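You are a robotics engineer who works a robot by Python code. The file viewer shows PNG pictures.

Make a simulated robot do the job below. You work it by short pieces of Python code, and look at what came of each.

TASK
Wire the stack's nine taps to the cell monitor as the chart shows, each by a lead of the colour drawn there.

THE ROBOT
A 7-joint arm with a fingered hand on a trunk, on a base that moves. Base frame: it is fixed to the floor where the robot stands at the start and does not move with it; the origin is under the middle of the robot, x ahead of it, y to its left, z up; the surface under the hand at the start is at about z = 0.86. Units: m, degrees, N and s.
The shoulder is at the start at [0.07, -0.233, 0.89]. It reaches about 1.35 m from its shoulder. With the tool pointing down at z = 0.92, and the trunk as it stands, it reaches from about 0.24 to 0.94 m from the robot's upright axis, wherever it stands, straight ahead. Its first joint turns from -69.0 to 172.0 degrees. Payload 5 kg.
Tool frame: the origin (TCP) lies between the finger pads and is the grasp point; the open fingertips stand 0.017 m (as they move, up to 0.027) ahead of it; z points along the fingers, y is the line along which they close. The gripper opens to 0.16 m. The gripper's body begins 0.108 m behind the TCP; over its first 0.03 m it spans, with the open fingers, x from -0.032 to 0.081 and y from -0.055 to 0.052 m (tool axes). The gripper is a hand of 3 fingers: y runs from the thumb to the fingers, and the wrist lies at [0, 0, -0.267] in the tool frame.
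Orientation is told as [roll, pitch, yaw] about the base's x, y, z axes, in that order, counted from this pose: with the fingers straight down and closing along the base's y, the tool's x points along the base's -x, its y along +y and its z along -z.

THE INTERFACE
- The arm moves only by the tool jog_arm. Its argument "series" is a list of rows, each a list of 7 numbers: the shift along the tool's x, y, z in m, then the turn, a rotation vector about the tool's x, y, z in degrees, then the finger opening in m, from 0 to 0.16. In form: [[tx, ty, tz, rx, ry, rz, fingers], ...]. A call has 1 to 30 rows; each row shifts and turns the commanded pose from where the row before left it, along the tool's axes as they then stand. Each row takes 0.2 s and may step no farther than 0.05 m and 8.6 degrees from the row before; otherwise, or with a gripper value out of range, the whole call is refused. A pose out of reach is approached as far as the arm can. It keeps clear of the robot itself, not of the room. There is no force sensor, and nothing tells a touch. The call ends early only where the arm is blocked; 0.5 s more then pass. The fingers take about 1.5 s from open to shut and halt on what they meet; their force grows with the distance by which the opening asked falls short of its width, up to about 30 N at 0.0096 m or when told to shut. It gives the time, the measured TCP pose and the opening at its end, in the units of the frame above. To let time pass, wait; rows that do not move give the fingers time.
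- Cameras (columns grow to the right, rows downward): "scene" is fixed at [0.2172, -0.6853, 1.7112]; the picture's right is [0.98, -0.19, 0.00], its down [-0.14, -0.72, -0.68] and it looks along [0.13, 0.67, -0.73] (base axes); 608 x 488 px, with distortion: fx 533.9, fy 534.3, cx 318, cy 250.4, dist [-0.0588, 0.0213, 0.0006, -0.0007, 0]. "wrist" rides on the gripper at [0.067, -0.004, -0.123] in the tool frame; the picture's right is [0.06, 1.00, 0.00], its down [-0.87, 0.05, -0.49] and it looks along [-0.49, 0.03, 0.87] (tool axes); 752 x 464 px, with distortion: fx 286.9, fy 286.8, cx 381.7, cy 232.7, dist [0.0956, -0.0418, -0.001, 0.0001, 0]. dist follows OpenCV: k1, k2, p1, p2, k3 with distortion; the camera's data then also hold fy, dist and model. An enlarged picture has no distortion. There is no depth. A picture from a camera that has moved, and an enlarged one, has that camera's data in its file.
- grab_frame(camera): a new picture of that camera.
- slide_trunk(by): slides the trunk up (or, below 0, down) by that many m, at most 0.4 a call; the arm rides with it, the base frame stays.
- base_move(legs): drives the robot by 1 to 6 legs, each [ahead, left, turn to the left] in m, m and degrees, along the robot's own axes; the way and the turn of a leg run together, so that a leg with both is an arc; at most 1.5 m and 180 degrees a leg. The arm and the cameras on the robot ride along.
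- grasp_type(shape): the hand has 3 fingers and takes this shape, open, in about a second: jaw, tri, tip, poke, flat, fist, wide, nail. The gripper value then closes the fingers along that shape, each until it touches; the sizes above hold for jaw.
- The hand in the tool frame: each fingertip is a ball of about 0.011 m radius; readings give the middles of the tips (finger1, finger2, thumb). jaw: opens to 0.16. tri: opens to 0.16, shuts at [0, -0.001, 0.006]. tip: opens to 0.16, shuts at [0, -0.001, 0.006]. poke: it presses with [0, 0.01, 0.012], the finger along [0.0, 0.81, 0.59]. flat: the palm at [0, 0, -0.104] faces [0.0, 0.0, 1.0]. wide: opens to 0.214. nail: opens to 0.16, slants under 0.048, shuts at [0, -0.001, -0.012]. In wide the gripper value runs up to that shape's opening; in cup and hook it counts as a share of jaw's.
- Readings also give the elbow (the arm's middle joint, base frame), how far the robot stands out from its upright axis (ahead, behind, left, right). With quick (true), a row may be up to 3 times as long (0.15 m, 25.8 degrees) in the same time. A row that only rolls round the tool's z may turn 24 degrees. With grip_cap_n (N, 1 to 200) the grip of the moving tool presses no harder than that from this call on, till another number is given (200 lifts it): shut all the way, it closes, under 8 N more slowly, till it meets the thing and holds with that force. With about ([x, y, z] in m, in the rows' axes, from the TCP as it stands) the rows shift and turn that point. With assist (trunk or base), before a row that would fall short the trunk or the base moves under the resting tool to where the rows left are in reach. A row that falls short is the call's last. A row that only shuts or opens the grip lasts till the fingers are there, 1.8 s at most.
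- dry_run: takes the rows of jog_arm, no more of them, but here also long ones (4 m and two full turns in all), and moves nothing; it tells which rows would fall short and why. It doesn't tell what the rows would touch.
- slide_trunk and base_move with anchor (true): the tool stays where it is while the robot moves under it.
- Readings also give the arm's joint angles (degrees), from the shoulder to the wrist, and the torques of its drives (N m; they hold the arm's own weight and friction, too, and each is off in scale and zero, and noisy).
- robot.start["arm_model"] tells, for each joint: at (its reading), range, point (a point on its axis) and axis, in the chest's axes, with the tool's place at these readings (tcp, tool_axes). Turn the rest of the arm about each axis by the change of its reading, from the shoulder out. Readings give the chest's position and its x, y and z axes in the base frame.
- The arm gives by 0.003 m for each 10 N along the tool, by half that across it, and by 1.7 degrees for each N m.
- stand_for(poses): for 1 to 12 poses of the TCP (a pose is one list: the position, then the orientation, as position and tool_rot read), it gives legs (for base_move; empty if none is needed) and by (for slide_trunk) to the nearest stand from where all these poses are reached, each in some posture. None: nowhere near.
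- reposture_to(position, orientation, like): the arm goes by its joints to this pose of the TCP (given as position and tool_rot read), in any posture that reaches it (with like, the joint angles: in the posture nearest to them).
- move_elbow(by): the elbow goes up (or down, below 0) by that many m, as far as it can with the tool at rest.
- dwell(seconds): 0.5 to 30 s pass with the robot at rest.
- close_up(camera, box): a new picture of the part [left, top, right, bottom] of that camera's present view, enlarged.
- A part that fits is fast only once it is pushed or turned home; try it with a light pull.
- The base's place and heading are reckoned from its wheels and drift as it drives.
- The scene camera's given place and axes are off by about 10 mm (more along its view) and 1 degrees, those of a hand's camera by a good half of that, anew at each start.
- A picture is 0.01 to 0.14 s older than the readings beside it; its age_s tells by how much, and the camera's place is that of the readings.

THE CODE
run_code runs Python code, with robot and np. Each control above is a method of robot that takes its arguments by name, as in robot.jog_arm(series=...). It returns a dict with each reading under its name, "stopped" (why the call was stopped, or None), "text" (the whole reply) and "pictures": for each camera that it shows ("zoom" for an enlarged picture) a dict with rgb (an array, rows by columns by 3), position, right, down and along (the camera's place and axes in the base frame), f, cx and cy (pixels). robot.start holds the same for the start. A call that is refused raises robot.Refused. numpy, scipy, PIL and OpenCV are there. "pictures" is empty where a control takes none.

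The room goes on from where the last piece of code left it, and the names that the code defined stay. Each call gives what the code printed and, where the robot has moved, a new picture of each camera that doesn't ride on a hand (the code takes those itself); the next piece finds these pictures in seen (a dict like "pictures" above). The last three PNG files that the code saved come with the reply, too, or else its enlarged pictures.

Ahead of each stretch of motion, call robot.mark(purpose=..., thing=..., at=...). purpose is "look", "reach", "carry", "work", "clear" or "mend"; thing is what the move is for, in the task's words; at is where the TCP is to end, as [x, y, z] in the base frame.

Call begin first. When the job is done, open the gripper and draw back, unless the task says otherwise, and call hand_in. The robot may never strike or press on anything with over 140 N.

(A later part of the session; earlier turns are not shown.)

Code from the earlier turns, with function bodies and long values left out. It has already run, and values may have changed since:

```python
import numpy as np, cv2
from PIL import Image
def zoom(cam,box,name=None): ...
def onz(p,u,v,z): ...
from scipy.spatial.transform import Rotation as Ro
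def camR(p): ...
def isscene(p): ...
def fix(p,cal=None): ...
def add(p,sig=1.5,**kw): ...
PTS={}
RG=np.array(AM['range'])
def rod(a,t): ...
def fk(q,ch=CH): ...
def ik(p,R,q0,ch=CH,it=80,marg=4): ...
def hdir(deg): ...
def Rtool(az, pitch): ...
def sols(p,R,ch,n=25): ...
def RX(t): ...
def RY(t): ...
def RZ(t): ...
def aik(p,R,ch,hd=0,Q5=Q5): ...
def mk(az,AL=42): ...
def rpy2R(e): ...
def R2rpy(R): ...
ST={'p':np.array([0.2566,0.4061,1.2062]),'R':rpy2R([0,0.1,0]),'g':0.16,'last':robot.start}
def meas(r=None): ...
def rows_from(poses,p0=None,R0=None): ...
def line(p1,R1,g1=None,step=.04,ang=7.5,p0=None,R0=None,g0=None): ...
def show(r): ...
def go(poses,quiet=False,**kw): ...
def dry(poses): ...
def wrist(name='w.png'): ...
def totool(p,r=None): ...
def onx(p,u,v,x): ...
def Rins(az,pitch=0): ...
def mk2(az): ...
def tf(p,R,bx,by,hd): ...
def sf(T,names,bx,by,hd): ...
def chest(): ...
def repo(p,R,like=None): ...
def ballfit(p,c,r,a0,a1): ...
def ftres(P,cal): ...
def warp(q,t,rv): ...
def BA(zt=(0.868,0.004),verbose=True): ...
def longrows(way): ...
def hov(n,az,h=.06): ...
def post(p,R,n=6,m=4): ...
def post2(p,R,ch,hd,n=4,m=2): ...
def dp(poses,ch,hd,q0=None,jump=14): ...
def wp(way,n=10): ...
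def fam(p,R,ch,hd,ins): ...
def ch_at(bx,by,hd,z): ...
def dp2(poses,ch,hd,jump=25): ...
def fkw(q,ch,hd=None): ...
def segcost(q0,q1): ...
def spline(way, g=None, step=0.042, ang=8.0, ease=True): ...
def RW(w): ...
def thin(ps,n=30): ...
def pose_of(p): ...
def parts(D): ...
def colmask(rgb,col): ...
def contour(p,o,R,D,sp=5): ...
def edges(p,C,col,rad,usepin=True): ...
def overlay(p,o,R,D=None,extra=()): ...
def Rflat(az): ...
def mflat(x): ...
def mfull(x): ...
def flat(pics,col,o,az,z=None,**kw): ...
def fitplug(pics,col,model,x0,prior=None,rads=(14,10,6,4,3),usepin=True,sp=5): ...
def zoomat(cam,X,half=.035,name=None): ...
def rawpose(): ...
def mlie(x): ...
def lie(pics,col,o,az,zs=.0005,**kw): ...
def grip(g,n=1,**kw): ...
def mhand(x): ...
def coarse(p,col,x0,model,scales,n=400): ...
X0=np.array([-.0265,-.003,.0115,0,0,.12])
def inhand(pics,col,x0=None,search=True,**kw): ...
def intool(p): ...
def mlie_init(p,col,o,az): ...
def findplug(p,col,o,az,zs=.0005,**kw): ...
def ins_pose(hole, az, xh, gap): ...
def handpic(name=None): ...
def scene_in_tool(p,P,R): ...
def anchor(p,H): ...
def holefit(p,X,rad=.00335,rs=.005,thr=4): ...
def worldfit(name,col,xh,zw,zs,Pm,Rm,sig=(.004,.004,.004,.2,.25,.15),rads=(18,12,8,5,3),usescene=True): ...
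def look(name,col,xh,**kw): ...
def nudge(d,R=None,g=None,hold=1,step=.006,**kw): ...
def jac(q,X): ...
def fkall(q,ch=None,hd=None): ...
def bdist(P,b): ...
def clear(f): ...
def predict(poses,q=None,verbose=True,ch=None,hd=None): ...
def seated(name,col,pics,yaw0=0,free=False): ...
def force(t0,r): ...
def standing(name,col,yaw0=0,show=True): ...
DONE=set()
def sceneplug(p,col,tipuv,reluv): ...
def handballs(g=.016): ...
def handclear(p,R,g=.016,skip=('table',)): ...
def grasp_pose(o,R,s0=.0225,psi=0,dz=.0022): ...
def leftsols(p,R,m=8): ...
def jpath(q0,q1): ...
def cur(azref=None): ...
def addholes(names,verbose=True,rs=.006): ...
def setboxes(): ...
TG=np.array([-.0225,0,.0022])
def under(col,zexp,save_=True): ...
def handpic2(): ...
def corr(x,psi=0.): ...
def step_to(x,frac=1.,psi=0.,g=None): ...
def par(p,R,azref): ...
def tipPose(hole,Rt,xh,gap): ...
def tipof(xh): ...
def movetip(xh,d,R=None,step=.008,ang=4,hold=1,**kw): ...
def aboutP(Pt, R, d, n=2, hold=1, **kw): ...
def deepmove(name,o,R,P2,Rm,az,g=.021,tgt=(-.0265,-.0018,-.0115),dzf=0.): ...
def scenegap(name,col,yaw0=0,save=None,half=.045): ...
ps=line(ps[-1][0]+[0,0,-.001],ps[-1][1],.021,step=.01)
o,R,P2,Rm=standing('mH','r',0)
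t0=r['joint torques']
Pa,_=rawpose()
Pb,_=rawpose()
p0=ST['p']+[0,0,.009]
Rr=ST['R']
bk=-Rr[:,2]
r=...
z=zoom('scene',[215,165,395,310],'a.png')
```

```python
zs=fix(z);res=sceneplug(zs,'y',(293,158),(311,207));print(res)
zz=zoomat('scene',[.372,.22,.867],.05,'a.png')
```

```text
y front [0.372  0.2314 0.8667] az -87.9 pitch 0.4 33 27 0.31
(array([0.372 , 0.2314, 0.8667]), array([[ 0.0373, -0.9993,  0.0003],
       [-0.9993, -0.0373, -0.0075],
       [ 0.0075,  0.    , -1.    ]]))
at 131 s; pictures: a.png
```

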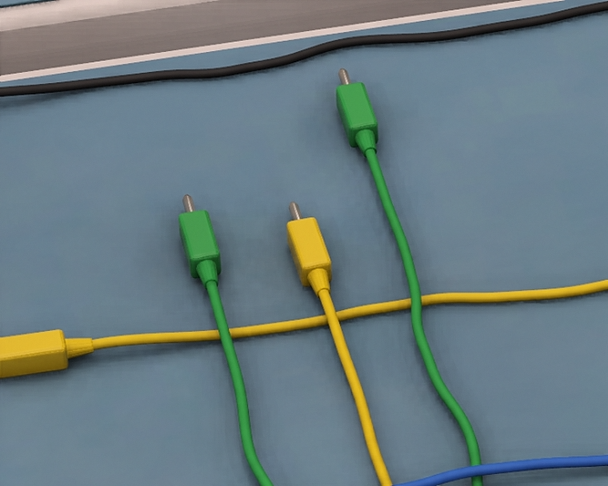

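```python
o,R=res;pg,azg=grasp_pose(o,R);print(pg,azg)
c=cur(-10)
way=[c,[.255,-.325,1.02,-14,84,0,.02],[.30,-.12,1.10,-48,50,0,.016],[.365,.14,1.03,-82,10,0,.015],[pg[0],pg[1],.925,azg,0,0,.015]]
ps=spline(way);print(len(ps));print(dry(thin(ps)));q=predict(ps)
def arc_to(hole,az,xh,gap): return ins_pose(hole,az,xh,gap)
xh0=np.array([-.0215,-.001,.002,0,0,.05]);ph,Rh=ins_pose(PTS['mG'],150,xh0,.014)
way2=[[pg[0],pg[1],.925,azg,0,0,0.],[pg[0],pg[1]+.03,1.05,azg,0,0,0.],[pg[0],.30,1.28,azg+10,0,0,0.],[.375,.1,1.27,-60,15,0,0],[.37,-.1,1.2,-40,45,0,0],[.33,-.26,1.08,-30,80,0,0],par(ph,Rh,-30)[:6]+[0]]
ps2=spline(way2);print(len(ps2));print(dry(thin(ps,10)+thin(ps2,20)));q=predict(ps2,q)
print(handclear(ph-[0,0,.021],Rh,.001))
```

```text
[0.3728 0.2089 0.869 ] -87.86183461645919
19
every row is in reach
fingertips at the last pose, as now bent (base frame): [[0.351, 0.192, 0.939], [0.35, 0.222, 0.939], [0.395, 0.209, 0.94]]
pred q [ 88.  12. 121. 106.  60. -10.  35.] E [0.16 0.51 1.5 ] P5 [0.385 0.218 1.285] end (166, 'table') worst (94, 'table')
28
every row is in reach
fingertips at the last pose, as now bent (base frame): [[0.259, -0.314, 0.976], [0.258, -0.315, 0.946], [0.28, -0.276, 0.959]]
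pred q [ 22.  -7. 134. 107. -42.  -6.  77.] E [-0.17  0.28  1.  ] P5 [-0.032 -0.12   0.948] end (58, 'table') worst (58, 'table')
[('monitor', 3.5), ('mH', 16.5), ('stack', 147.1)]
at 131 s; pictures: scene
```

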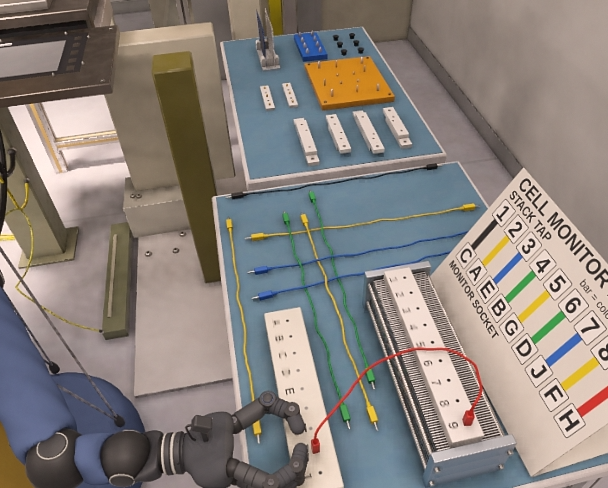

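```python
robot.mark(purpose="reach",thing="yellow lead for socket G",at=[float(v) for v in pg])
r=go(ps)
def hoverlook(col,o,R):
    az=np.degrees(np.arctan2(R[1,0],R[0,0]))
    z=zoomat('wrist',o+R[:,0]*.012,.04)
    o,R=findplug(z,col,o,az);Image.fromarray(overlay(z,o,R)).save('a.png')
    return o,R
o,R=hoverlook('y',o,R);print(rawpose()[0],ST['p'])
```

```text
t 136.6 pos [0.368  0.2087 0.9251] err mm [-4.8 -0.2  0.1] rot err [-0.2 -0.  -0.2] open 0.0153 stopped None
  q [83.1, 8.9, 115.8, 106.0, 67.5, -13.4, 36.5] elbow [0.1364, 0.5315, 1.454] trunk [-0.924, 0.016] tips [[0.0142, 0.0186, -0.0114], [-0.0152, 0.0183, -0.011], [0.0001, -0.0199, -0.0132]]
y front [0.3726 0.2323 0.8667] az -88.0 pitch 0.9 123 114 0.28
[0.3712 0.2094 0.9238] [0.3728 0.2089 0.925 ]
at 137 s; pictures: scene, a.png
```

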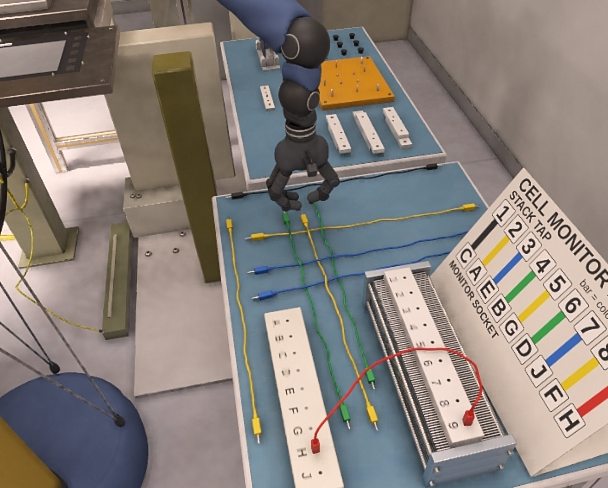

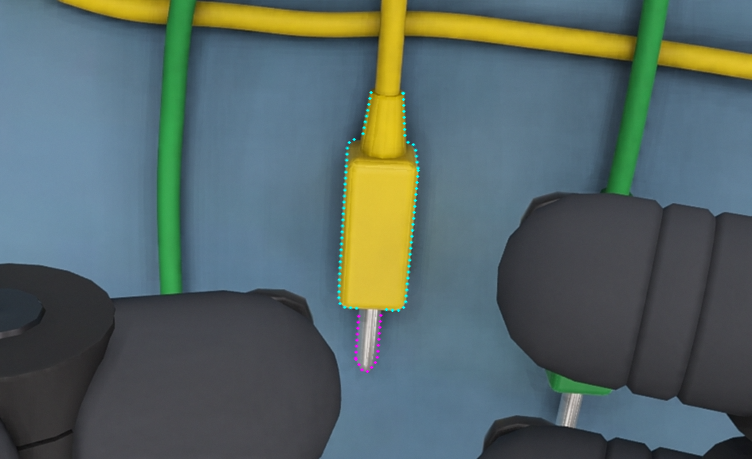

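```python
def descend(col,o,R,h=.0085):
    pg,azg=grasp_pose(o,R);Pm,Rm=rawpose();off=(ST['p']-Pm)
    ps=line(pg+[0,0,h]+off,Rtool(azg,0),step=.02);go(ps+[ps[-1]],quiet=True)
    return under(col,h+.002)
x=descend('y',o,R);print(corr(x))
```

```text
y in hand front [-23.7   0.7  11.9] tip [-39.3   0.7  12. ] rot [-2.2  0.3  0. ] 140 114 0.38 sd [0.61 0.08 0.82] [0.8 0.9 0.2]
(array([-0.0012,  0.0007,  0.0096]), np.float64(0.023619766663329374))
at 138 s; pictures: scene, a.png
```

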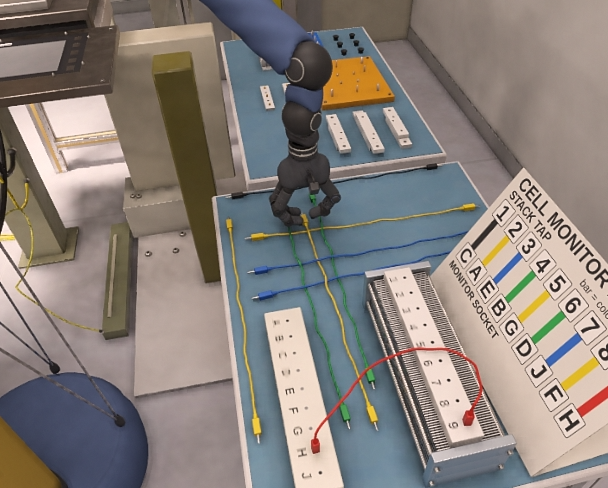

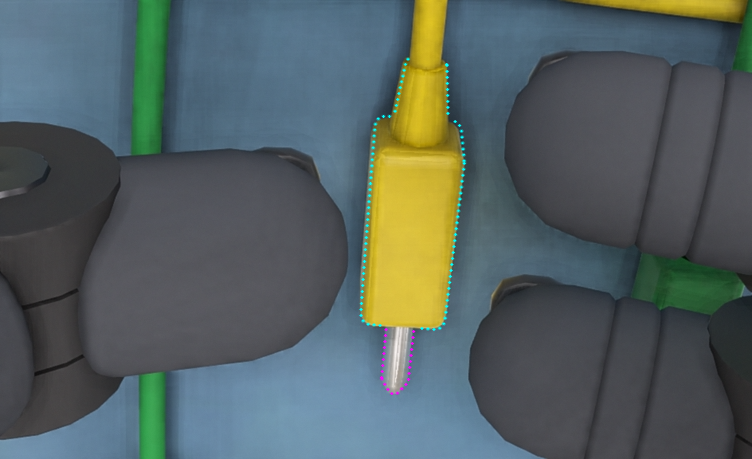

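```python
step_to(x);x=under('y',.0025);print(corr(x))
```

```text
y in hand front [-23.6   1.5   3.4] tip [-39.2   1.4   3.3] rot [-2.  -0.3  0.3] 138 124 0.36 sd [0.46 0.07 0.59] [0.7 0.8 0.2]
(array([-0.0011,  0.0016,  0.0013]), np.float64(0.25274407798622256))
at 138 s; pictures: scene, a.png
```

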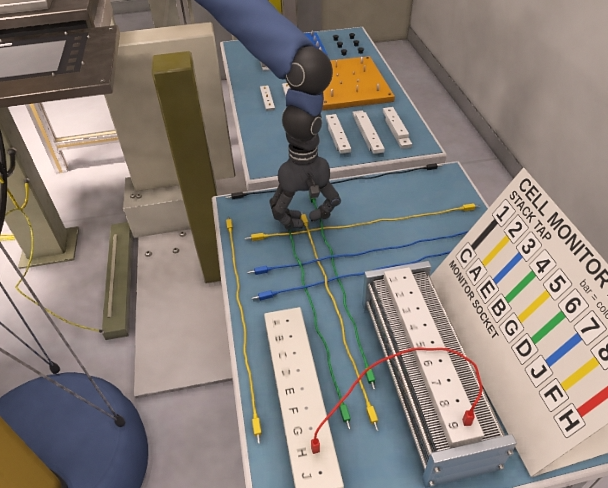

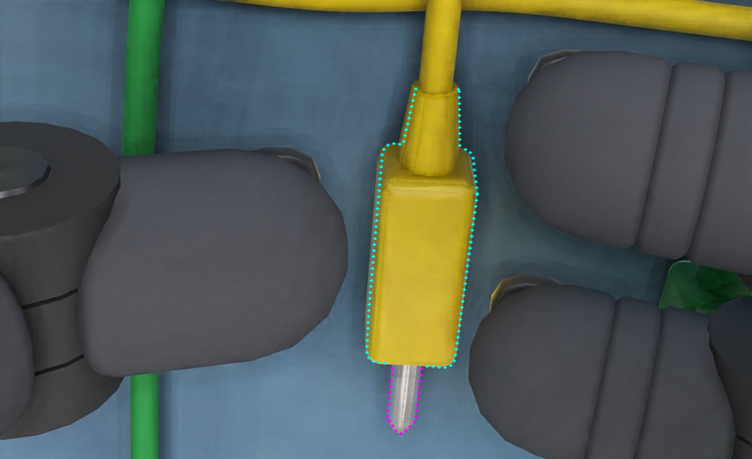

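```python
def pinch(col,x,cap=14,extra=.0006):
    d,yaw=corr(x);d[2]+=extra
    p=ST['p']+ST['R']@d
    go([(p,ST['R'],ST['g'])],quiet=True)
    r=grip(0.,grip_cap_n=cap)
    r=grip(0.,quiet=True)
    return r
r=pinch('y',x)
x=inhand([handpic2()],'y',np.array([TG[0],0,TG[2],0,0,0]),search=False)
robot.mark(purpose="carry",thing="yellow lead to socket G",at=[float(v) for v in ph])
p0=ST['p'].copy();r=go([(p0+[0,0,h],ST['R'],0.) for h in (.006,.014,.024)])
zt=handpic2();xh=inhand([zt],'y',x,search=False);Image.fromarray(overlay(zt,*mhand(xh))).save('a.png')
```

```text
t 140.0 pos [0.3723 0.211  0.8676] err mm [-0.2 -0.5  0.1] rot err [-0.2 -0.  -0.1] open 0.0026 stopped None
  q [79.2, 9.4, 119.3, 101.4, 64.6, -15.9, 40.4] elbow [0.1377, 0.5199, 1.4142] trunk [-0.924, 0.016] tips [[0.0152, 0.0077, -0.0132], [-0.015, 0.0118, -0.0105], [-0.0002, -0.0154, -0.0127]]
y in hand front [-21.7  -1.3   1.9] tip [-37.3  -1.9   1.8] rot [ 6.  -0.2  2.3] 59 54 0.32 sd [0.6  0.07 0.76] [1.5 0.8 0.3]
t 141.4 pos [0.373  0.2099 0.8926] err mm [ 0.5 -1.6  1.1] rot err [-0.2 -0.1 -0.1] open 0.0 stopped None
  q [80.8, 9.1, 117.7, 103.4, 65.9, -15.0, 38.8] elbow [0.1333, 0.5252, 1.4291] trunk [-0.924, 0.016] tips [[0.0151, 0.0045, -0.0151], [-0.0155, 0.0128, -0.01], [0.0, -0.0129, -0.0136]]
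y in hand front [-21.   -0.9   2.3] tip [-36.5  -1.7   2.8] rot [10.6  2.   2.7] 50 49 0.39 sd [0.98 0.11 1.17] [1.9 0.8 0.3]
at 142 s; pictures: scene, a.png
```

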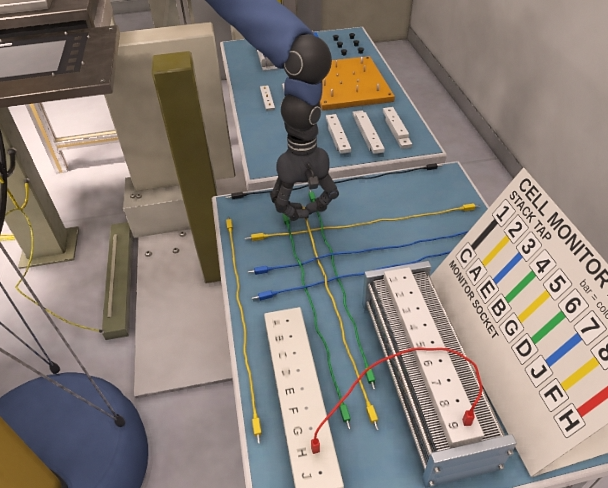

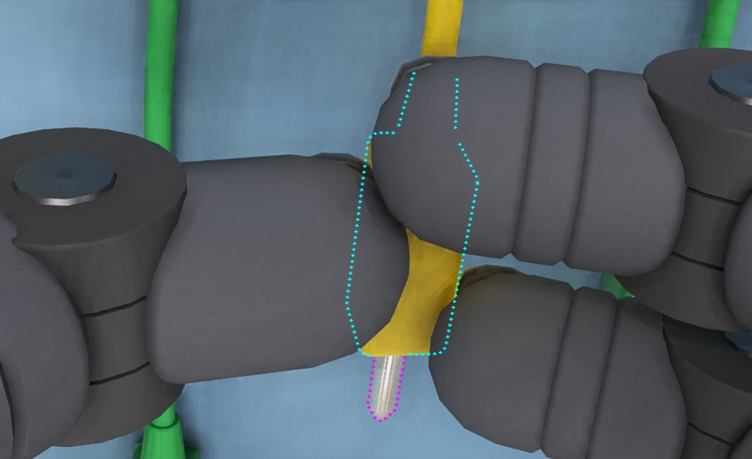

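```python
c=cur(-88)
way=[c,[c[0],c[1]+.03,1.02,c[3],0,0,0.],[c[0],.29,1.2,c[3]+4,0,0,0.],[c[0],.30,1.29,c[3]+8,0,0,0.]]
ps=spline(way,step=.035);print(len(ps),dry(thin(ps)));predict(ps)
r=go(ps)
zt=handpic2();xh=inhand([zt],'y',xh,search=False);Image.fromarray(overlay(zt,*mhand(xh))).save('a.png')
z=zoom('scene',[200,150,440,342],'b.png')
```

```text
13 every row is in reach
fingertips at the last pose, as now bent (base frame): [[0.369, 0.285, 1.306], [0.355, 0.313, 1.301], [0.383, 0.303, 1.304]]
pred q [113.  -2.  98. 115.  73.  18.  28.] E [0.04 0.56 1.75] P5 [0.35  0.282 1.646] end (503, 'side') worst (165, 'table')
t 145.2 pos [0.3715 0.301  1.2932] err mm [-1.   1.   3.2] rot err [-0.2 -0.2 -0.2] open 0.0 stopped None
  q [117.3, -1.9, 101.0, 116.1, 68.4, 19.7, 27.0] elbow [0.0247, 0.5404, 1.7848] trunk [-0.924, 0.016] tips [[0.0151, 0.0045, -0.0151], [-0.0145, 0.0132, -0.0115], [0.0004, -0.0139, -0.0119]]
y in hand front [-20.6  -1.3   3.1] tip [-36.1  -2.    3.5] rot [-2.9  1.4  2.8] 33 21 0.68 sd [1.42 0.14 1.4 ] [1.9 3.3 0.5]
at 146 s; pictures: scene, a.png, b.png
```

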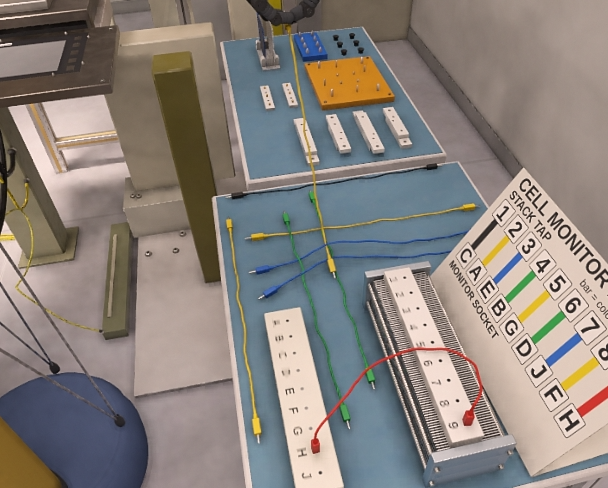

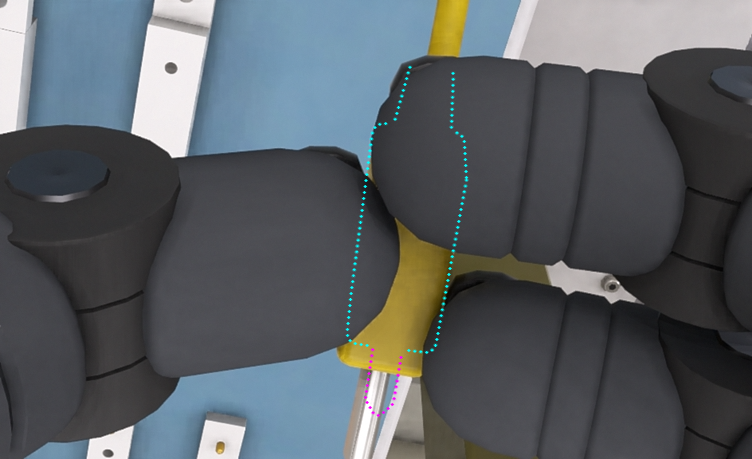

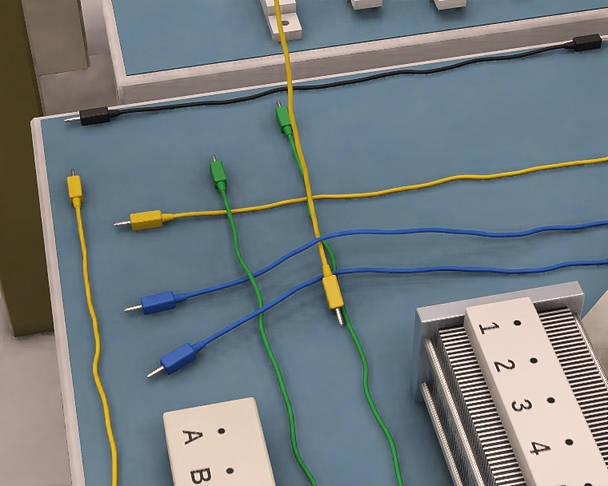

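```python
z=zoom('scene',[285,210,375,282],'b.png')
zt=intool(fix(zoom('wrist',[300,185,480,335])));Image.fromarray(zt['rgb']).save('c.png')
for p0_ in (-.2,-.4,-.6):
    x=inhand([zt],'y',np.array([-.021,-.002,-.002,0,p0_,.1]),search=False)
Image.fromarray(overlay(zt,*mhand(x))).save('a.png')
```

```text
y in hand front [-21.7  -2.5  -2.2] tip [-36.8  -4.3  -6. ] rot [  1.  -14.    6.8] 51 43 0.22 sd [1.1  0.13 1.28] [3.2 2.  0.5]
y in hand front [-22.7  -2.5  -2.1] tip [-36.9  -4.6  -8.1] rot [  1.9 -22.8   8.1] 55 52 0.12 sd [1.1  0.13 1.23] [3.6 1.6 0.5]
y in hand front [-23.5  -2.5  -1.9] tip [-36.6  -4.9 -10.2] rot [ -0.  -32.    9.4] 54 43 0.28 sd [1.07 0.15 1.22] [4.  3.  0.8]
at 149 s; pictures: b.png, c.png, a.png
```

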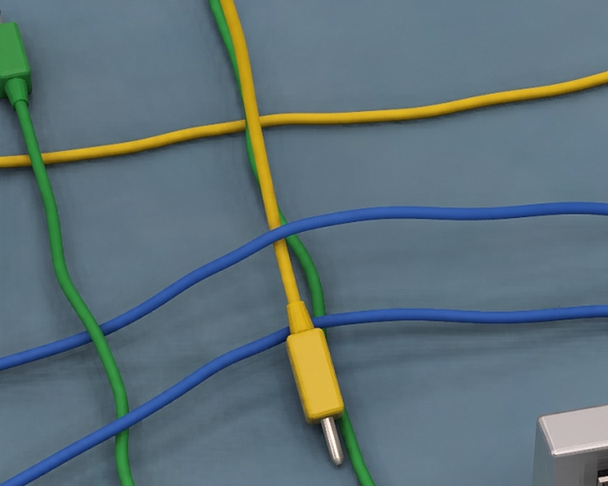

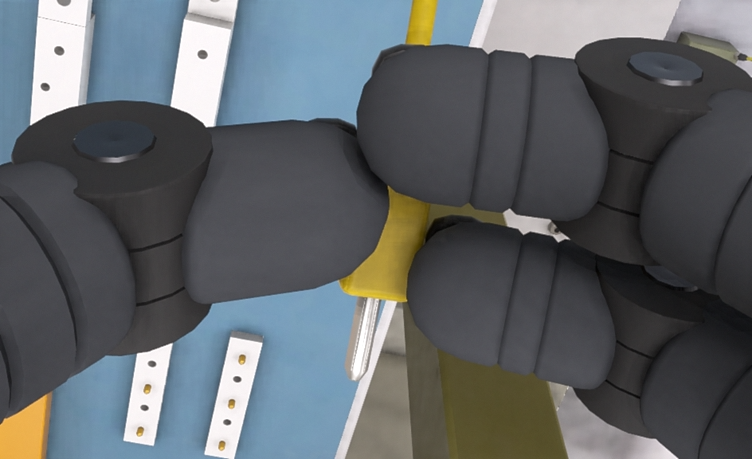

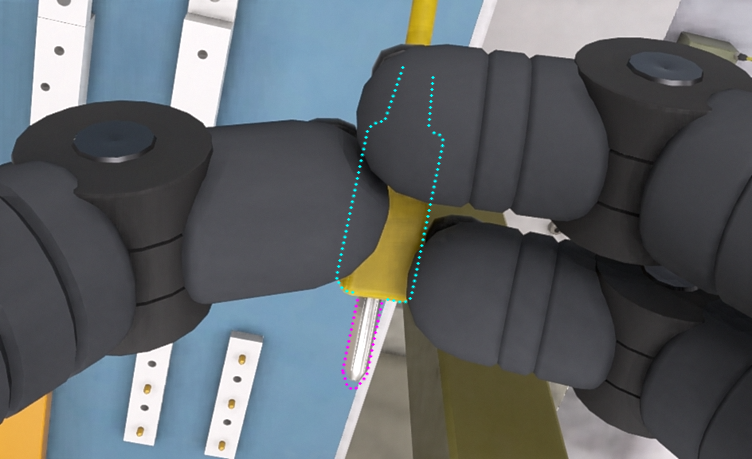

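```python
xh=np.array([-.0227,-.0025,-.0021,.03,-.4,.14])
c=cur(-80);print(RG.T)
way=[c,[c[0],.29,1.35,c[3]+3,-20,0,0.],[c[0],.265,1.425,c[3]+8,-28,0,0.]]
ps=spline(way,step=.03,ang=6);t=dry(thin(ps));print(len(ps),t);predict(ps)
if t.startswith('every'):
    r=go(ps)
    zt=intool(fix(zoom('wrist',[300,185,480,335])));xh=inhand([zt],'y',xh,search=False);Image.fromarray(overlay(zt,*mhand(xh))).save('a.png')
    z=zoom('scene',[220,130,420,300],'b.png')
```

```text
[[ -66.  -23. -147.    2.  -84. -115. -172.]
 [ 170.  147.  147.  144.   84.  115.  172.]]
7 every row is in reach
fingertips at the last pose, as now bent (base frame): [[0.374, 0.246, 1.433], [0.355, 0.27, 1.442], [0.384, 0.264, 1.437]]
pred q [144.  16. 102. 112.  75.  34.  16.] E [0.1  0.3  1.96] P5 [0.379 0.083 1.723] end (539, 'chart') worst (516, 'chart')
t 153.3 pos [0.3698 0.2681 1.4259] err mm [-2.7  3.1  0.9] rot err [-0.4 -0.2 -0.3] open 0.0 stopped None
  q [147.8, 15.3, 104.9, 112.8, 69.9, 35.3, 15.2] elbow [0.0729, 0.2785, 1.9756] trunk [-0.924, 0.016] tips [[0.0148, 0.0028, -0.0146], [-0.0142, 0.0133, -0.0109], [-0.0001, -0.0129, -0.0118]]
y in hand front [-22.9  -2.7  -1.4] tip [-37.2  -5.   -7.1] rot [  3.3 -21.4   9.3] 55 47 0.55 sd [1.14 0.15 1.28] [4.2 1.6 0.6]
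at 154 s; pictures: scene, a.png, b.png
```

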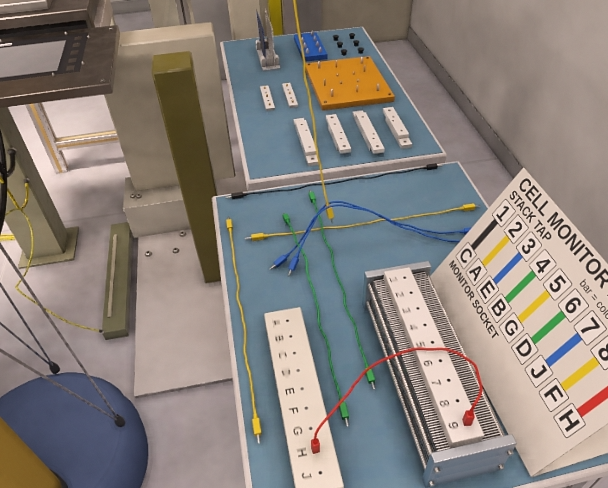

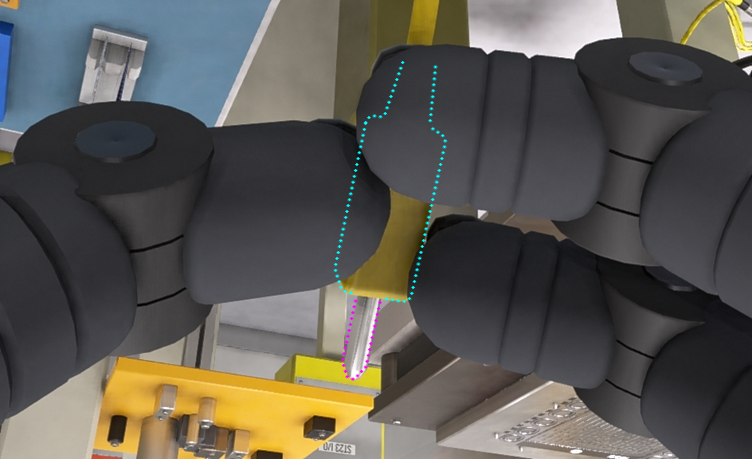

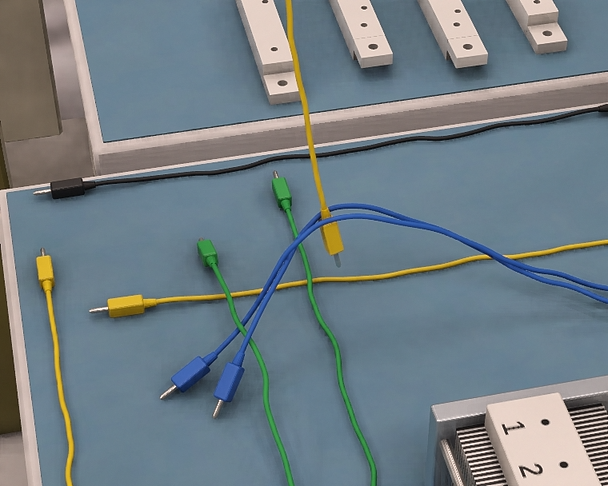

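```python
z=zoom('scene',[285,180,385,260],'b.png')
z=zoom('scene',[250,170,480,290],'c.png')
```

```text
at 156 s; pictures: b.png, c.png
```

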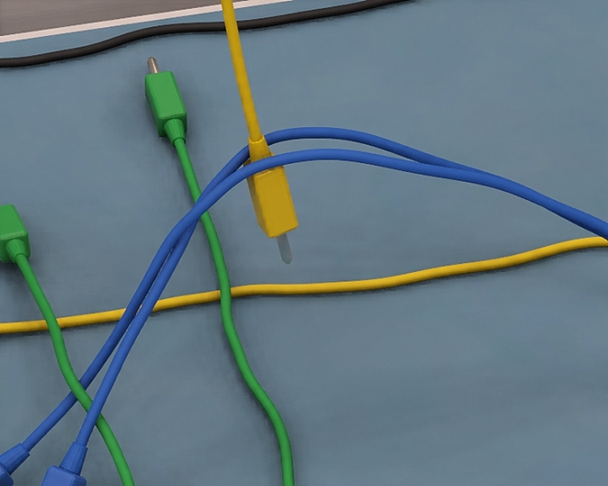

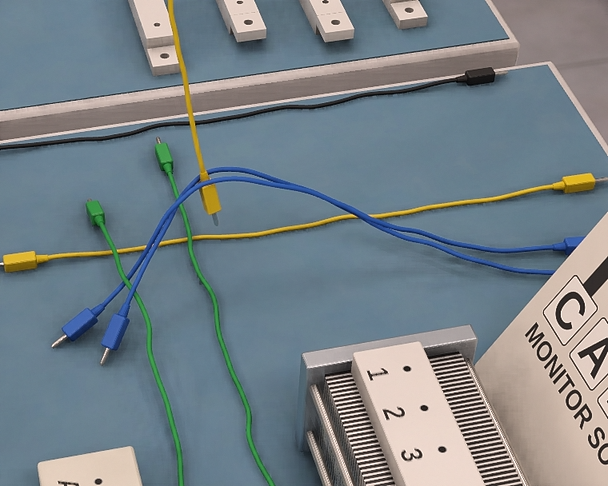

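```python
c=cur(-70)
way=[c,[.378,.20,1.432,c[3]+6,-25,0,0.],[.385,.135,1.437,c[3]+14,-20,0,0.]]
ps=spline(way,step=.025,ang=6);t=dry(thin(ps));print(len(ps),t);predict(ps)
if t.startswith('every'):
    r=go(ps+[ps[-1]]*2)
    z=zoom('scene',[250,170,400,290],'b.png')
```

```text
36 would fall short: row 28, 29, 30 (row 28: joint 5, 7 at its end (1 is at the shoulder); short by 0.017 m and 3.0 degrees; another posture of the arm reaches the last pose; with assist the robot looks for a place from which the rows are in reach)
fingertips at the last pose, as now bent (base frame): [[0.375, 0.154, 1.448], [0.399, 0.134, 1.454], [0.369, 0.132, 1.451]]
pred q [  97.    2.   63.  119.   90.   18. -186.] E [0.09 0.57 1.62] P5 [0.295 0.226 1.771] end (424, 'panel') worst (383, 'panel')
at 156 s; pictures: scene
```

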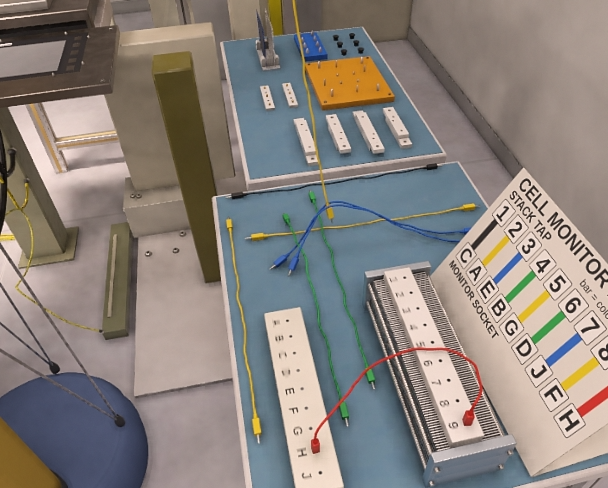

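```python
def cur(azref=None):
    R=ST['R'];pitch=np.degrees(np.arccos(np.clip(-R[2,2],-1,1)))
    if pitch>15:
        az=np.degrees(np.arctan2(R[1,2],R[0,2]))
        if R[2,0]<-.1 and pitch<80: az+=180;pitch=-pitch
    else:
        az=np.degrees(np.arctan2(R[1,0],R[0,0]));pitch=np.degrees(np.arcsin(R[2,0]))
    roll=np.degrees(Ro.from_matrix(Rtool(az,pitch).T@R).as_rotvec()[2])
    if azref is not None: az=azref+(az-azref+180)%360-180
    return [*[float(v) for v in ST['p']],float(az),float(pitch),float(roll),float(ST['g'])]
c=cur(-70);print(c)
way=[c,[.378,.20,1.432,c[3]+6,-24,0,0.],[.385,.135,1.437,c[3]+14,-17,0,0.]]
ps=spline(way,step=.025,ang=6);t=dry(thin(ps));print(len(ps),t);predict(ps)
if t.startswith('every') and len(ps)<12:
    r=go(ps+[ps[-1]]*2)
    z=zoom('scene',[250,170,400,290],'b.png')
```

```text
[0.3725466954228935, 0.265, 1.425, -71.99778511513114, -27.999999999999996, 8.237930277709896e-15, 0.0]
6 every row is in reach
fingertips at the last pose, as now bent (base frame): [[0.39, 0.118, 1.449], [0.366, 0.139, 1.453], [0.396, 0.14, 1.45]]
pred q [144.  17.  94. 109.  70.  43.  -5.] E [0.11 0.28 1.96] P5 [0.38  0.022 1.759] end (516, 'chart') worst (516, 'chart')
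t 158.1 pos [0.3825 0.1359 1.4376] err mm [-2.5  0.9  0.6] rot err [-0.5 -0.1 -0.1] open 0.0 stopped None
  q [143.8, 16.3, 93.6, 109.7, 70.0, 43.3, -5.3] elbow [0.0952, 0.2902, 1.9559] trunk [-0.924, 0.016] tips [[0.0148, 0.0028, -0.0146], [-0.0142, 0.0133, -0.0109], [-0.0001, -0.0129, -0.0118]]
at 159 s; pictures: scene, b.png
```

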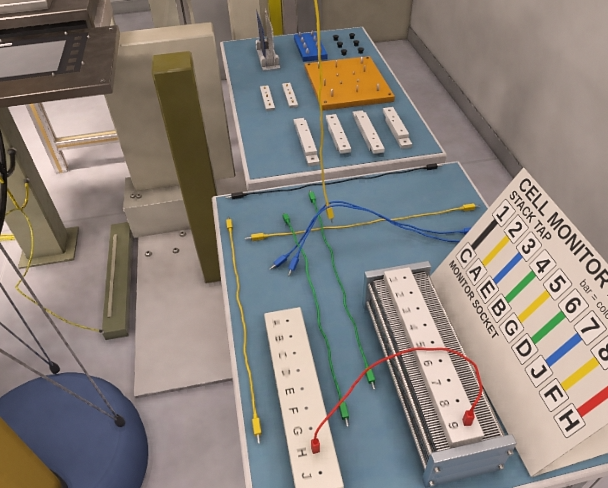

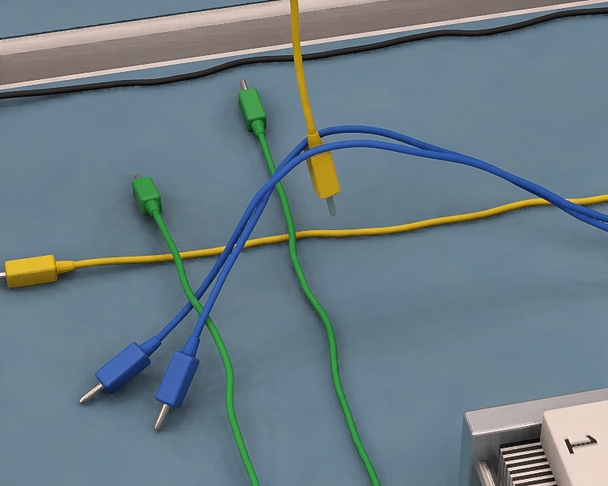

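```python
c=cur(-58);print(c)
way=[c,[.385,.05,1.425,-45,0,-35,0.],[.385,-.045,1.385,-35,25,-70,0.]]
ps=spline(way,step=.025,ang=7.5);t=dry(thin(ps));print(len(ps),t);q=predict(ps)
way2=[way[-1],[.375,-.17,1.25,-30,60,-70,0],[.34,-.27,1.08,-30,85,-40,0],par(ph,Rh,-30)[:6]+[0]]
ps2=spline(way2);print(dry(thin(ps,12)+thin(ps2,18)));predict(ps2,q)
if t.startswith('every') and len(ps)<22:
    r=go(ps+[ps[-1]])
    z=zoom('scene',[250,170,400,290],'b.png')
    zt=intool(fix(zoom('wrist',[300,185,480,335])));xh=inhand([zt],'y',xh,search=False);Image.fromarray(overlay(zt,*mhand(xh))).save('a.png')
```

```text
[0.38500000000000006, 0.135, 1.437, -57.99778511513114, -17.000000000000007, 2.579343453351745e-15, 0.0]
15 every row is in reach
fingertips at the last pose, as now bent (base frame): [[0.391, -0.034, 1.405], [0.374, -0.061, 1.4], [0.372, -0.031, 1.393]]
pred q [ 115.   14.   76.  129.   64.    3. -124.] E [0.16 0.45 1.76] P5 [0.255 0.042 1.71 ] end (505, 'chart') worst (505, 'chart')
every row is in reach
fingertips at the last pose, as now bent (base frame): [[0.264, -0.297, 0.976], [0.263, -0.31, 0.946], [0.275, -0.285, 0.96]]
pred q [ 27.  -0. 143. 107. -52.  -9.  73.] E [-0.09  0.3   1.02] P5 [-0.03  -0.118  0.943] end (58, 'table') worst (58, 'table')
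t 165.2 pos [ 0.3835 -0.0448  1.3889] err mm [-1.5  0.2  3.9] rot err [-0.3 -0.1 -0.1] open 0.0 stopped None
  q [117.6, 12.8, 77.1, 129.5, 60.8, 3.7, -124.8] elbow [0.1378, 0.4501, 1.7895] trunk [-0.924, 0.016] tips [[0.0148, 0.0035, -0.0144], [-0.0147, 0.0041, -0.0129], [0.0001, -0.0078, -0.014]]
y in hand front [-22.8  -3.5  -1.4] tip [-37.3  -4.   -7.1] rot [  4.1 -21.5   2.9] 6 2 1.81 sd [4.   0.53 1.5 ] [6.8 3.4 4.4]
at 166 s; pictures: scene, b.png, a.png
```

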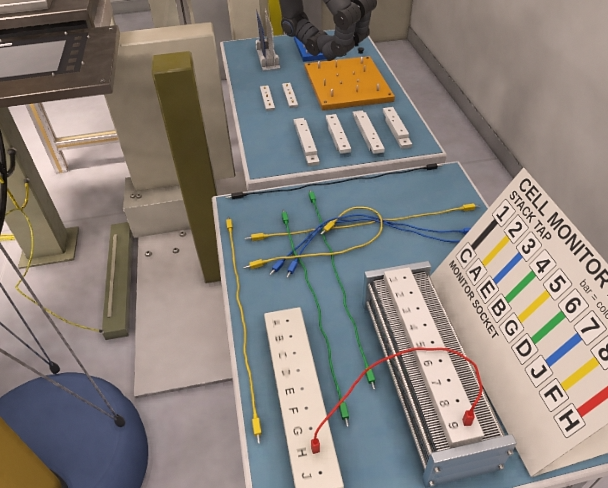

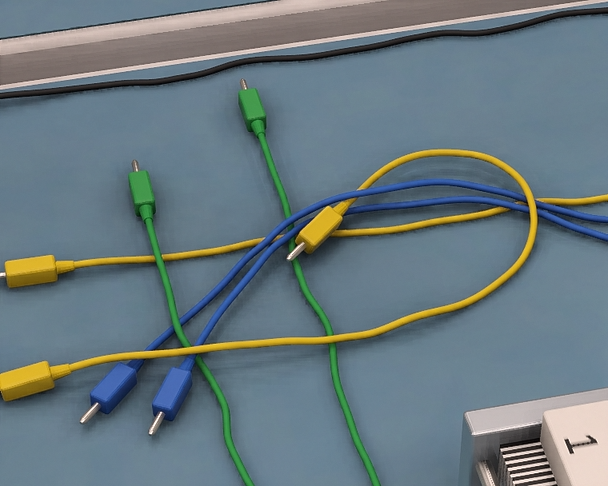

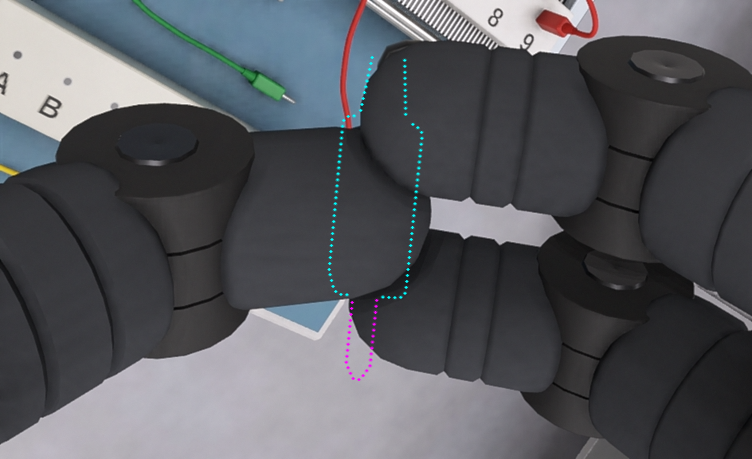

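```python
z1=zoom('scene',[235,205,335,285],'a.png')
z2=zoom('scene',[305,185,405,265],'b.png')
z3=zoom('scene',[380,180,490,268],'c.png')
```

```text
at 169 s; pictures: a.png, b.png, c.png
```

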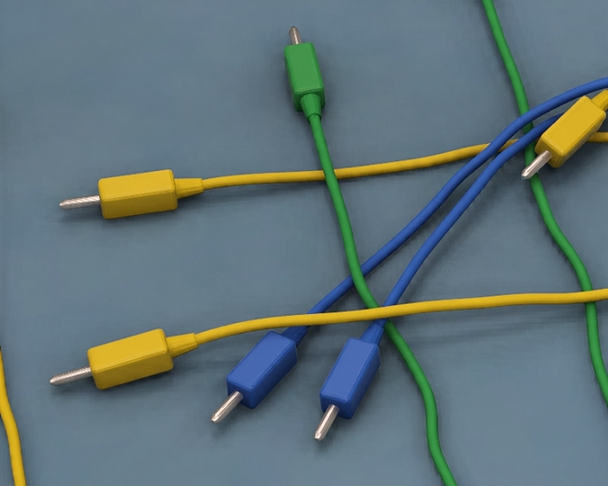

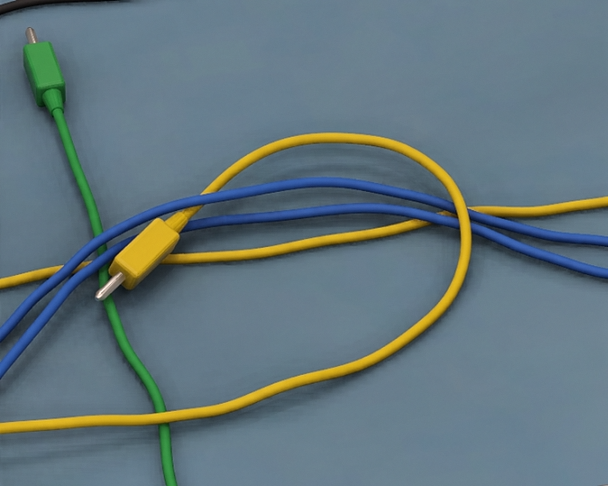

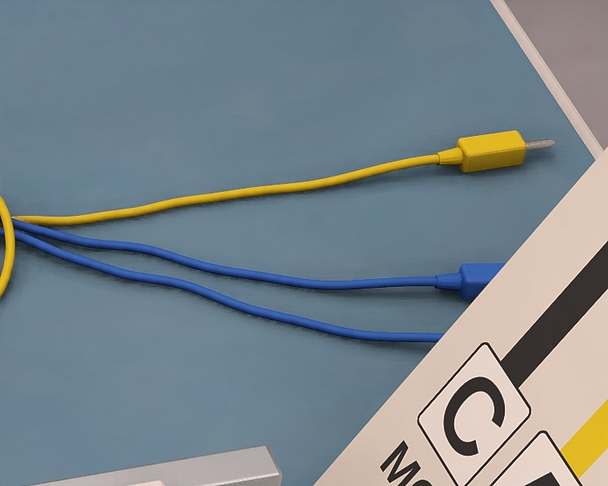

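```python
zs=fix(z1)
PL={}
PL['Y2a']=sceneplug(zs,'y',(52,381),(196,341))
PL['B1w']=sceneplug(zs,'b',(213,420),(303,328))
PL['B2w']=sceneplug(zs,'b',(318,438),(378,325))
PL['Y3w']=sceneplug(zs,'y',(60,204),(203,185))
PL['G1n']=sceneplug(zs,'g',(295,27),(314,117))
PL['Y2b']=sceneplug(fix(z2),'y',(98,298),(188,213))
def plugclear(p,R,g,others):
    B=handballs(g);P=p+B[:,:3]@R.T;out={}
    for k in others:
        o,Rp=PL[k];L=(P-o)@Rp
        d1=bdist(L,(np.array([0,-.00585,-.00585]),np.array([.0276,.00585,.00585])));d2=bdist(L,(np.array([-.0156,-.002,-.002]),np.array([0,.002,.002])))
        out[k]=round(float((np.minimum(d1,d2)-B[:,3]).min())*1000,1)
    return out
o,R=PL['Y2a'];pg,azg=grasp_pose(o,R,s0=.017,dz=-.0045);print(pg,azg,plugclear(pg,Rtool(azg,0),.02,['B1w','B2w','Y3w']))
print(onz(fix(seen['scene']),237,290,.863))
```

```text
y front [0.2321 0.1022 0.8666] az 9.8 pitch -0.5 109 107 0.34
b front [0.2806 0.0798 0.8666] az 46.0 pitch -1.5 87 83 0.26
b front [0.312  0.0666 0.8667] az 57.4 pitch 0.7 85 80 0.25
y front [0.2455 0.1864 0.8666] az -0.9 pitch -0.4 107 104 0.48
g front [0.3304 0.249  0.8666] az -91.1 pitch 1.1 67 57 0.32
y front [0.4117 0.173  0.8666] az 41.1 pitch -1.5 54 43 0.46
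[0.2488 0.1051 0.862 ] 9.76577442855724 {'B1w': -1.7, 'B2w': 23.7, 'Y3w': 17.9}
[0.1973 0.0445 0.863 ]
at 169 s; pictures: none, as the robot has not moved
```

```python
robot.mark(purpose="mend",thing="dropped yellow lead",at=[float(v) for v in pg])
c=cur(-35)
way=[c,[.30,.06,1.12,-35,6,-50,.017],[pg[0],pg[1],.925,-35,0,-35-azg,.019]]
ps=spline(way);t=dry(thin(ps));print(len(ps),t);predict(ps)
print(np.degrees(np.arctan2(ps[-1][1][1,0],ps[-1][1][0,0])))
if t.startswith('every') and len(ps)<22:
    r=go(ps)
    o,R=hoverlook('y',o,R);print(rawpose()[0],ST['p'])
```

```text
13 every row is in reach
fingertips at the last pose, as now bent (base frame): [[0.263, 0.103, 0.941], [0.234, 0.098, 0.94], [0.246, 0.112, 0.941]]
pred q [ 91.  20. 129. 122.  55. -18. -84.] E [0.22 0.46 1.52] P5 [0.277 0.113 1.281] end (166, 'table') worst (166, 'table')
9.765774428557242
t 173.2 pos [0.2497 0.1021 0.9271] err mm [ 0.9 -3.   2.1] rot err [-0.2 -0.2  0. ] open 0.0183 stopped None
  q [92.2, 20.4, 127.8, 122.8, 54.8, -18.4, -84.2] elbow [0.2143, 0.4535, 1.5296] trunk [-0.924, 0.016] tips [[0.0157, 0.0204, -0.01], [-0.0149, 0.0201, -0.012], [-0.0005, -0.0209, -0.0141]]
y front [0.2318 0.1043 0.8667] az 1.5 pitch 1.7 117 81 0.5
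[0.2507 0.1034 0.9267] [0.2488 0.1051 0.925 ]
at 173 s; pictures: scene, a.png
```

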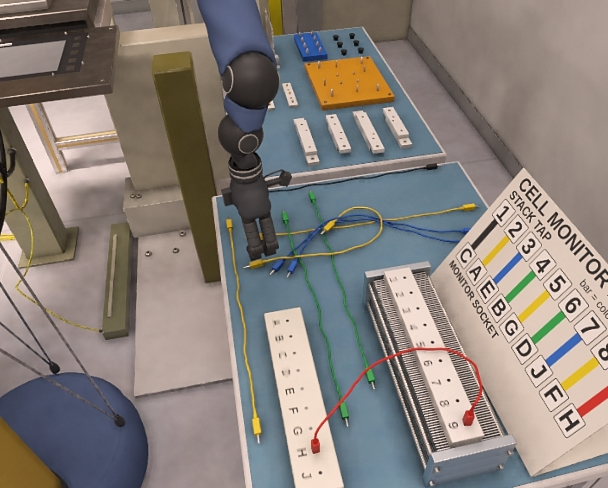

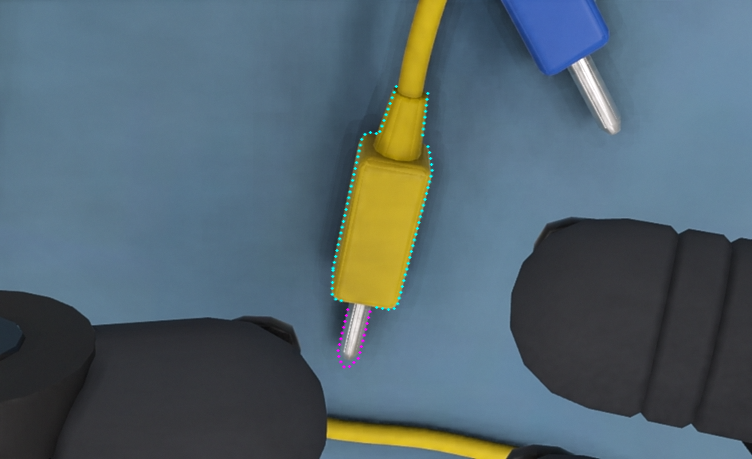

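```python
TG=np.array([-.017,0,-.0045])
def descend(col,o,R,h=.0145):
    pg,azg=grasp_pose(o,R,s0=-TG[0],dz=TG[2]);Pm,Rm=rawpose();off=(ST['p']-Pm)
    ps=line(pg+[0,0,h]+off,Rtool(azg,0),step=.02,ang=4);go(ps+[ps[-1]],quiet=True)
    return under(col,h+TG[2])
x=descend('y',o,R);print(corr(x))
```

```text
y in hand front [-14.8   2.9  11.1] tip [-30.3   3.1  12.9] rot [-3.3  6.7 -0.4] 132 100 0.53 sd [0.59 0.1  0.83] [0.8 1.  0.2]
(array([0.0021, 0.0027, 0.014 ]), np.float64(-0.41366098235222215))
at 174 s; pictures: scene, a.png
```

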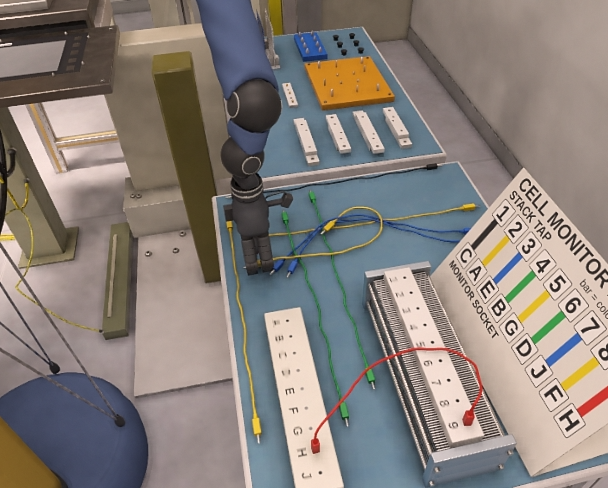

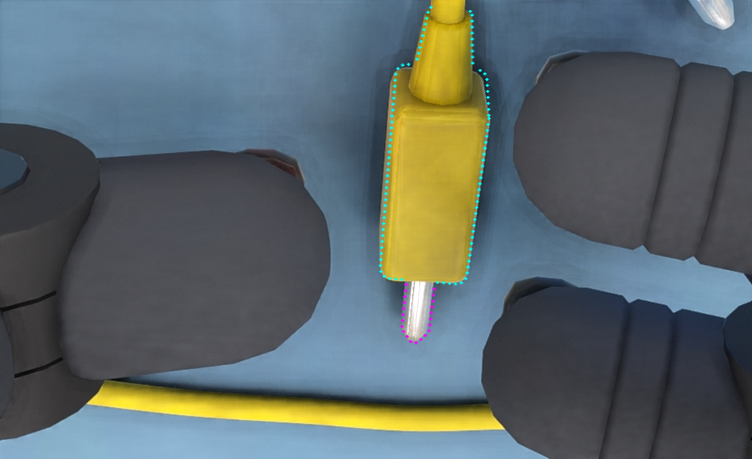

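```python
r=step_to(x,frac=.97);x=under('y',-.002);print(corr(x),r['stopped']);show(r)
```

```text
y in hand front [-18.7  -1.3  -2.1] tip [-34.2  -1.2  -0.3] rot [-0.1  6.9 -0.3] 131 116 0.35 sd [0.49 0.06 0.62] [0.7 0.7 0.1]
(array([-0.0019, -0.0014,  0.0007]), np.float64(-0.29789121767447235)) None
t 175.3 pos [0.2502 0.1022 0.8645] err mm [ 1.1 -1.5  2.6] rot err [-0.4 -0.   0.2] open 0.0183 stopped None
  q [86.9, 21.6, 134.1, 117.2, 51.0, -20.9, -71.8] elbow [0.2199, 0.4488, 1.4833] trunk [-0.924, 0.016] tips [[0.0151, 0.0186, -0.0123], [-0.0149, 0.0201, -0.012], [-0.0005, -0.0209, -0.0141]]
at 175 s; pictures: scene, a.png
```

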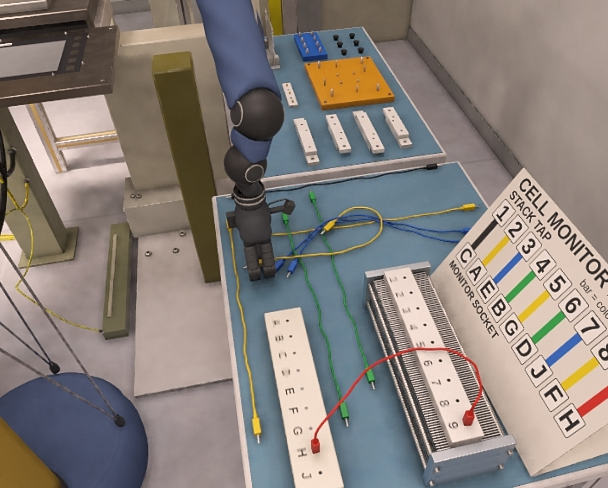

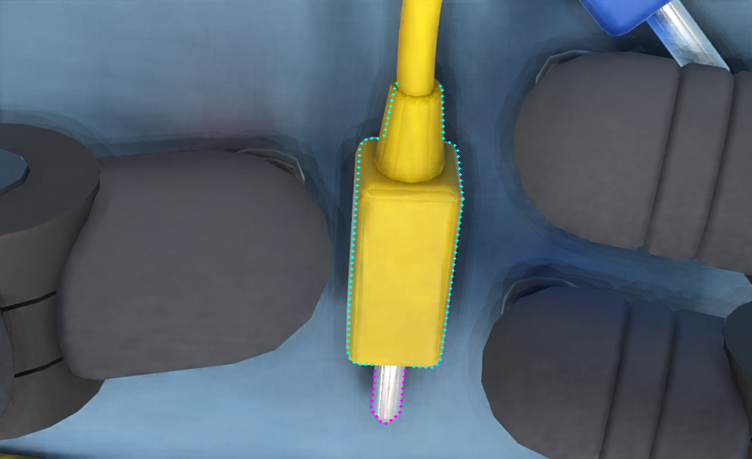

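```python
p=ST['p']+ST['R']@np.array([-.0018,-.0005,.0024])
r=go([(p,ST['R'],ST['g'])]*2)
r=grip(0.,grip_cap_n=8)
zt=handpic2();x=inhand([zt],'y',np.array([-.017,-.001,-.004,0,.08,0]),search=False);Image.fromarray(overlay(zt,*mhand(x))).save('b.png')
p0=ST['p'].copy();r=go([(p0+[0,0,h],ST['R'],0.) for h in (.006,.014,.024)])
zt=handpic2();xh=inhand([zt],'y',x,search=False);Image.fromarray(overlay(zt,*mhand(xh))).save('a.png')
```

```text
t 175.8 pos [0.2484 0.1025 0.8621] err mm [ 1.1 -1.6  2.6] rot err [-0.4 -0.   0.2] open 0.019 stopped None
  q [86.7, 21.6, 134.3, 117.3, 51.0, -21.2, -71.8] elbow [0.2185, 0.4474, 1.4833] trunk [-0.924, 0.016] tips [[0.015, 0.0197, -0.0105], [-0.0149, 0.0201, -0.012], [-0.0005, -0.0209, -0.0141]]
t 177.0 pos [0.2484 0.1025 0.8622] err mm [ 1.1 -1.6  2.7] rot err [-0.4 -0.   0.2] open 0.008 stopped None
  q [86.7, 21.6, 134.3, 117.3, 51.0, -21.2, -71.8] elbow [0.2185, 0.4474, 1.4833] trunk [-0.924, 0.016] tips [[0.0151, 0.0135, -0.0118], [-0.0148, 0.0129, -0.0114], [0.0001, -0.0152, -0.0135]]
y in hand front [-15.9  -2.6  -5.2] tip [-31.4  -3.9  -3.2] rot [5.9 7.5 4.5] 99 74 0.46 sd [0.39 0.06 0.51] [1.  0.6 0.2]
t 178.1 pos [0.2474 0.1026 0.8863] err mm [ 0.1 -1.5  2.8] rot err [-0.4 -0.   0.2] open 0.0079 stopped None
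  q [89.3, 21.4, 132.3, 119.7, 51.8, -20.1, -73.7] elbow [0.2194, 0.4498, 1.5066] trunk [-0.924, 0.016] tips [[0.0151, 0.0135, -0.0118], [-0.0148, 0.0129, -0.0114], [0.0001, -0.0152, -0.0135]]
y in hand front [-15.9  -2.7  -5.4] tip [-31.3  -4.1  -3.4] rot [4.8 7.6 4.7] 105 93 0.28 sd [0.38 0.06 0.5 ] [1.  0.6 0.2]
at 178 s; pictures: scene, b.png, a.png
```

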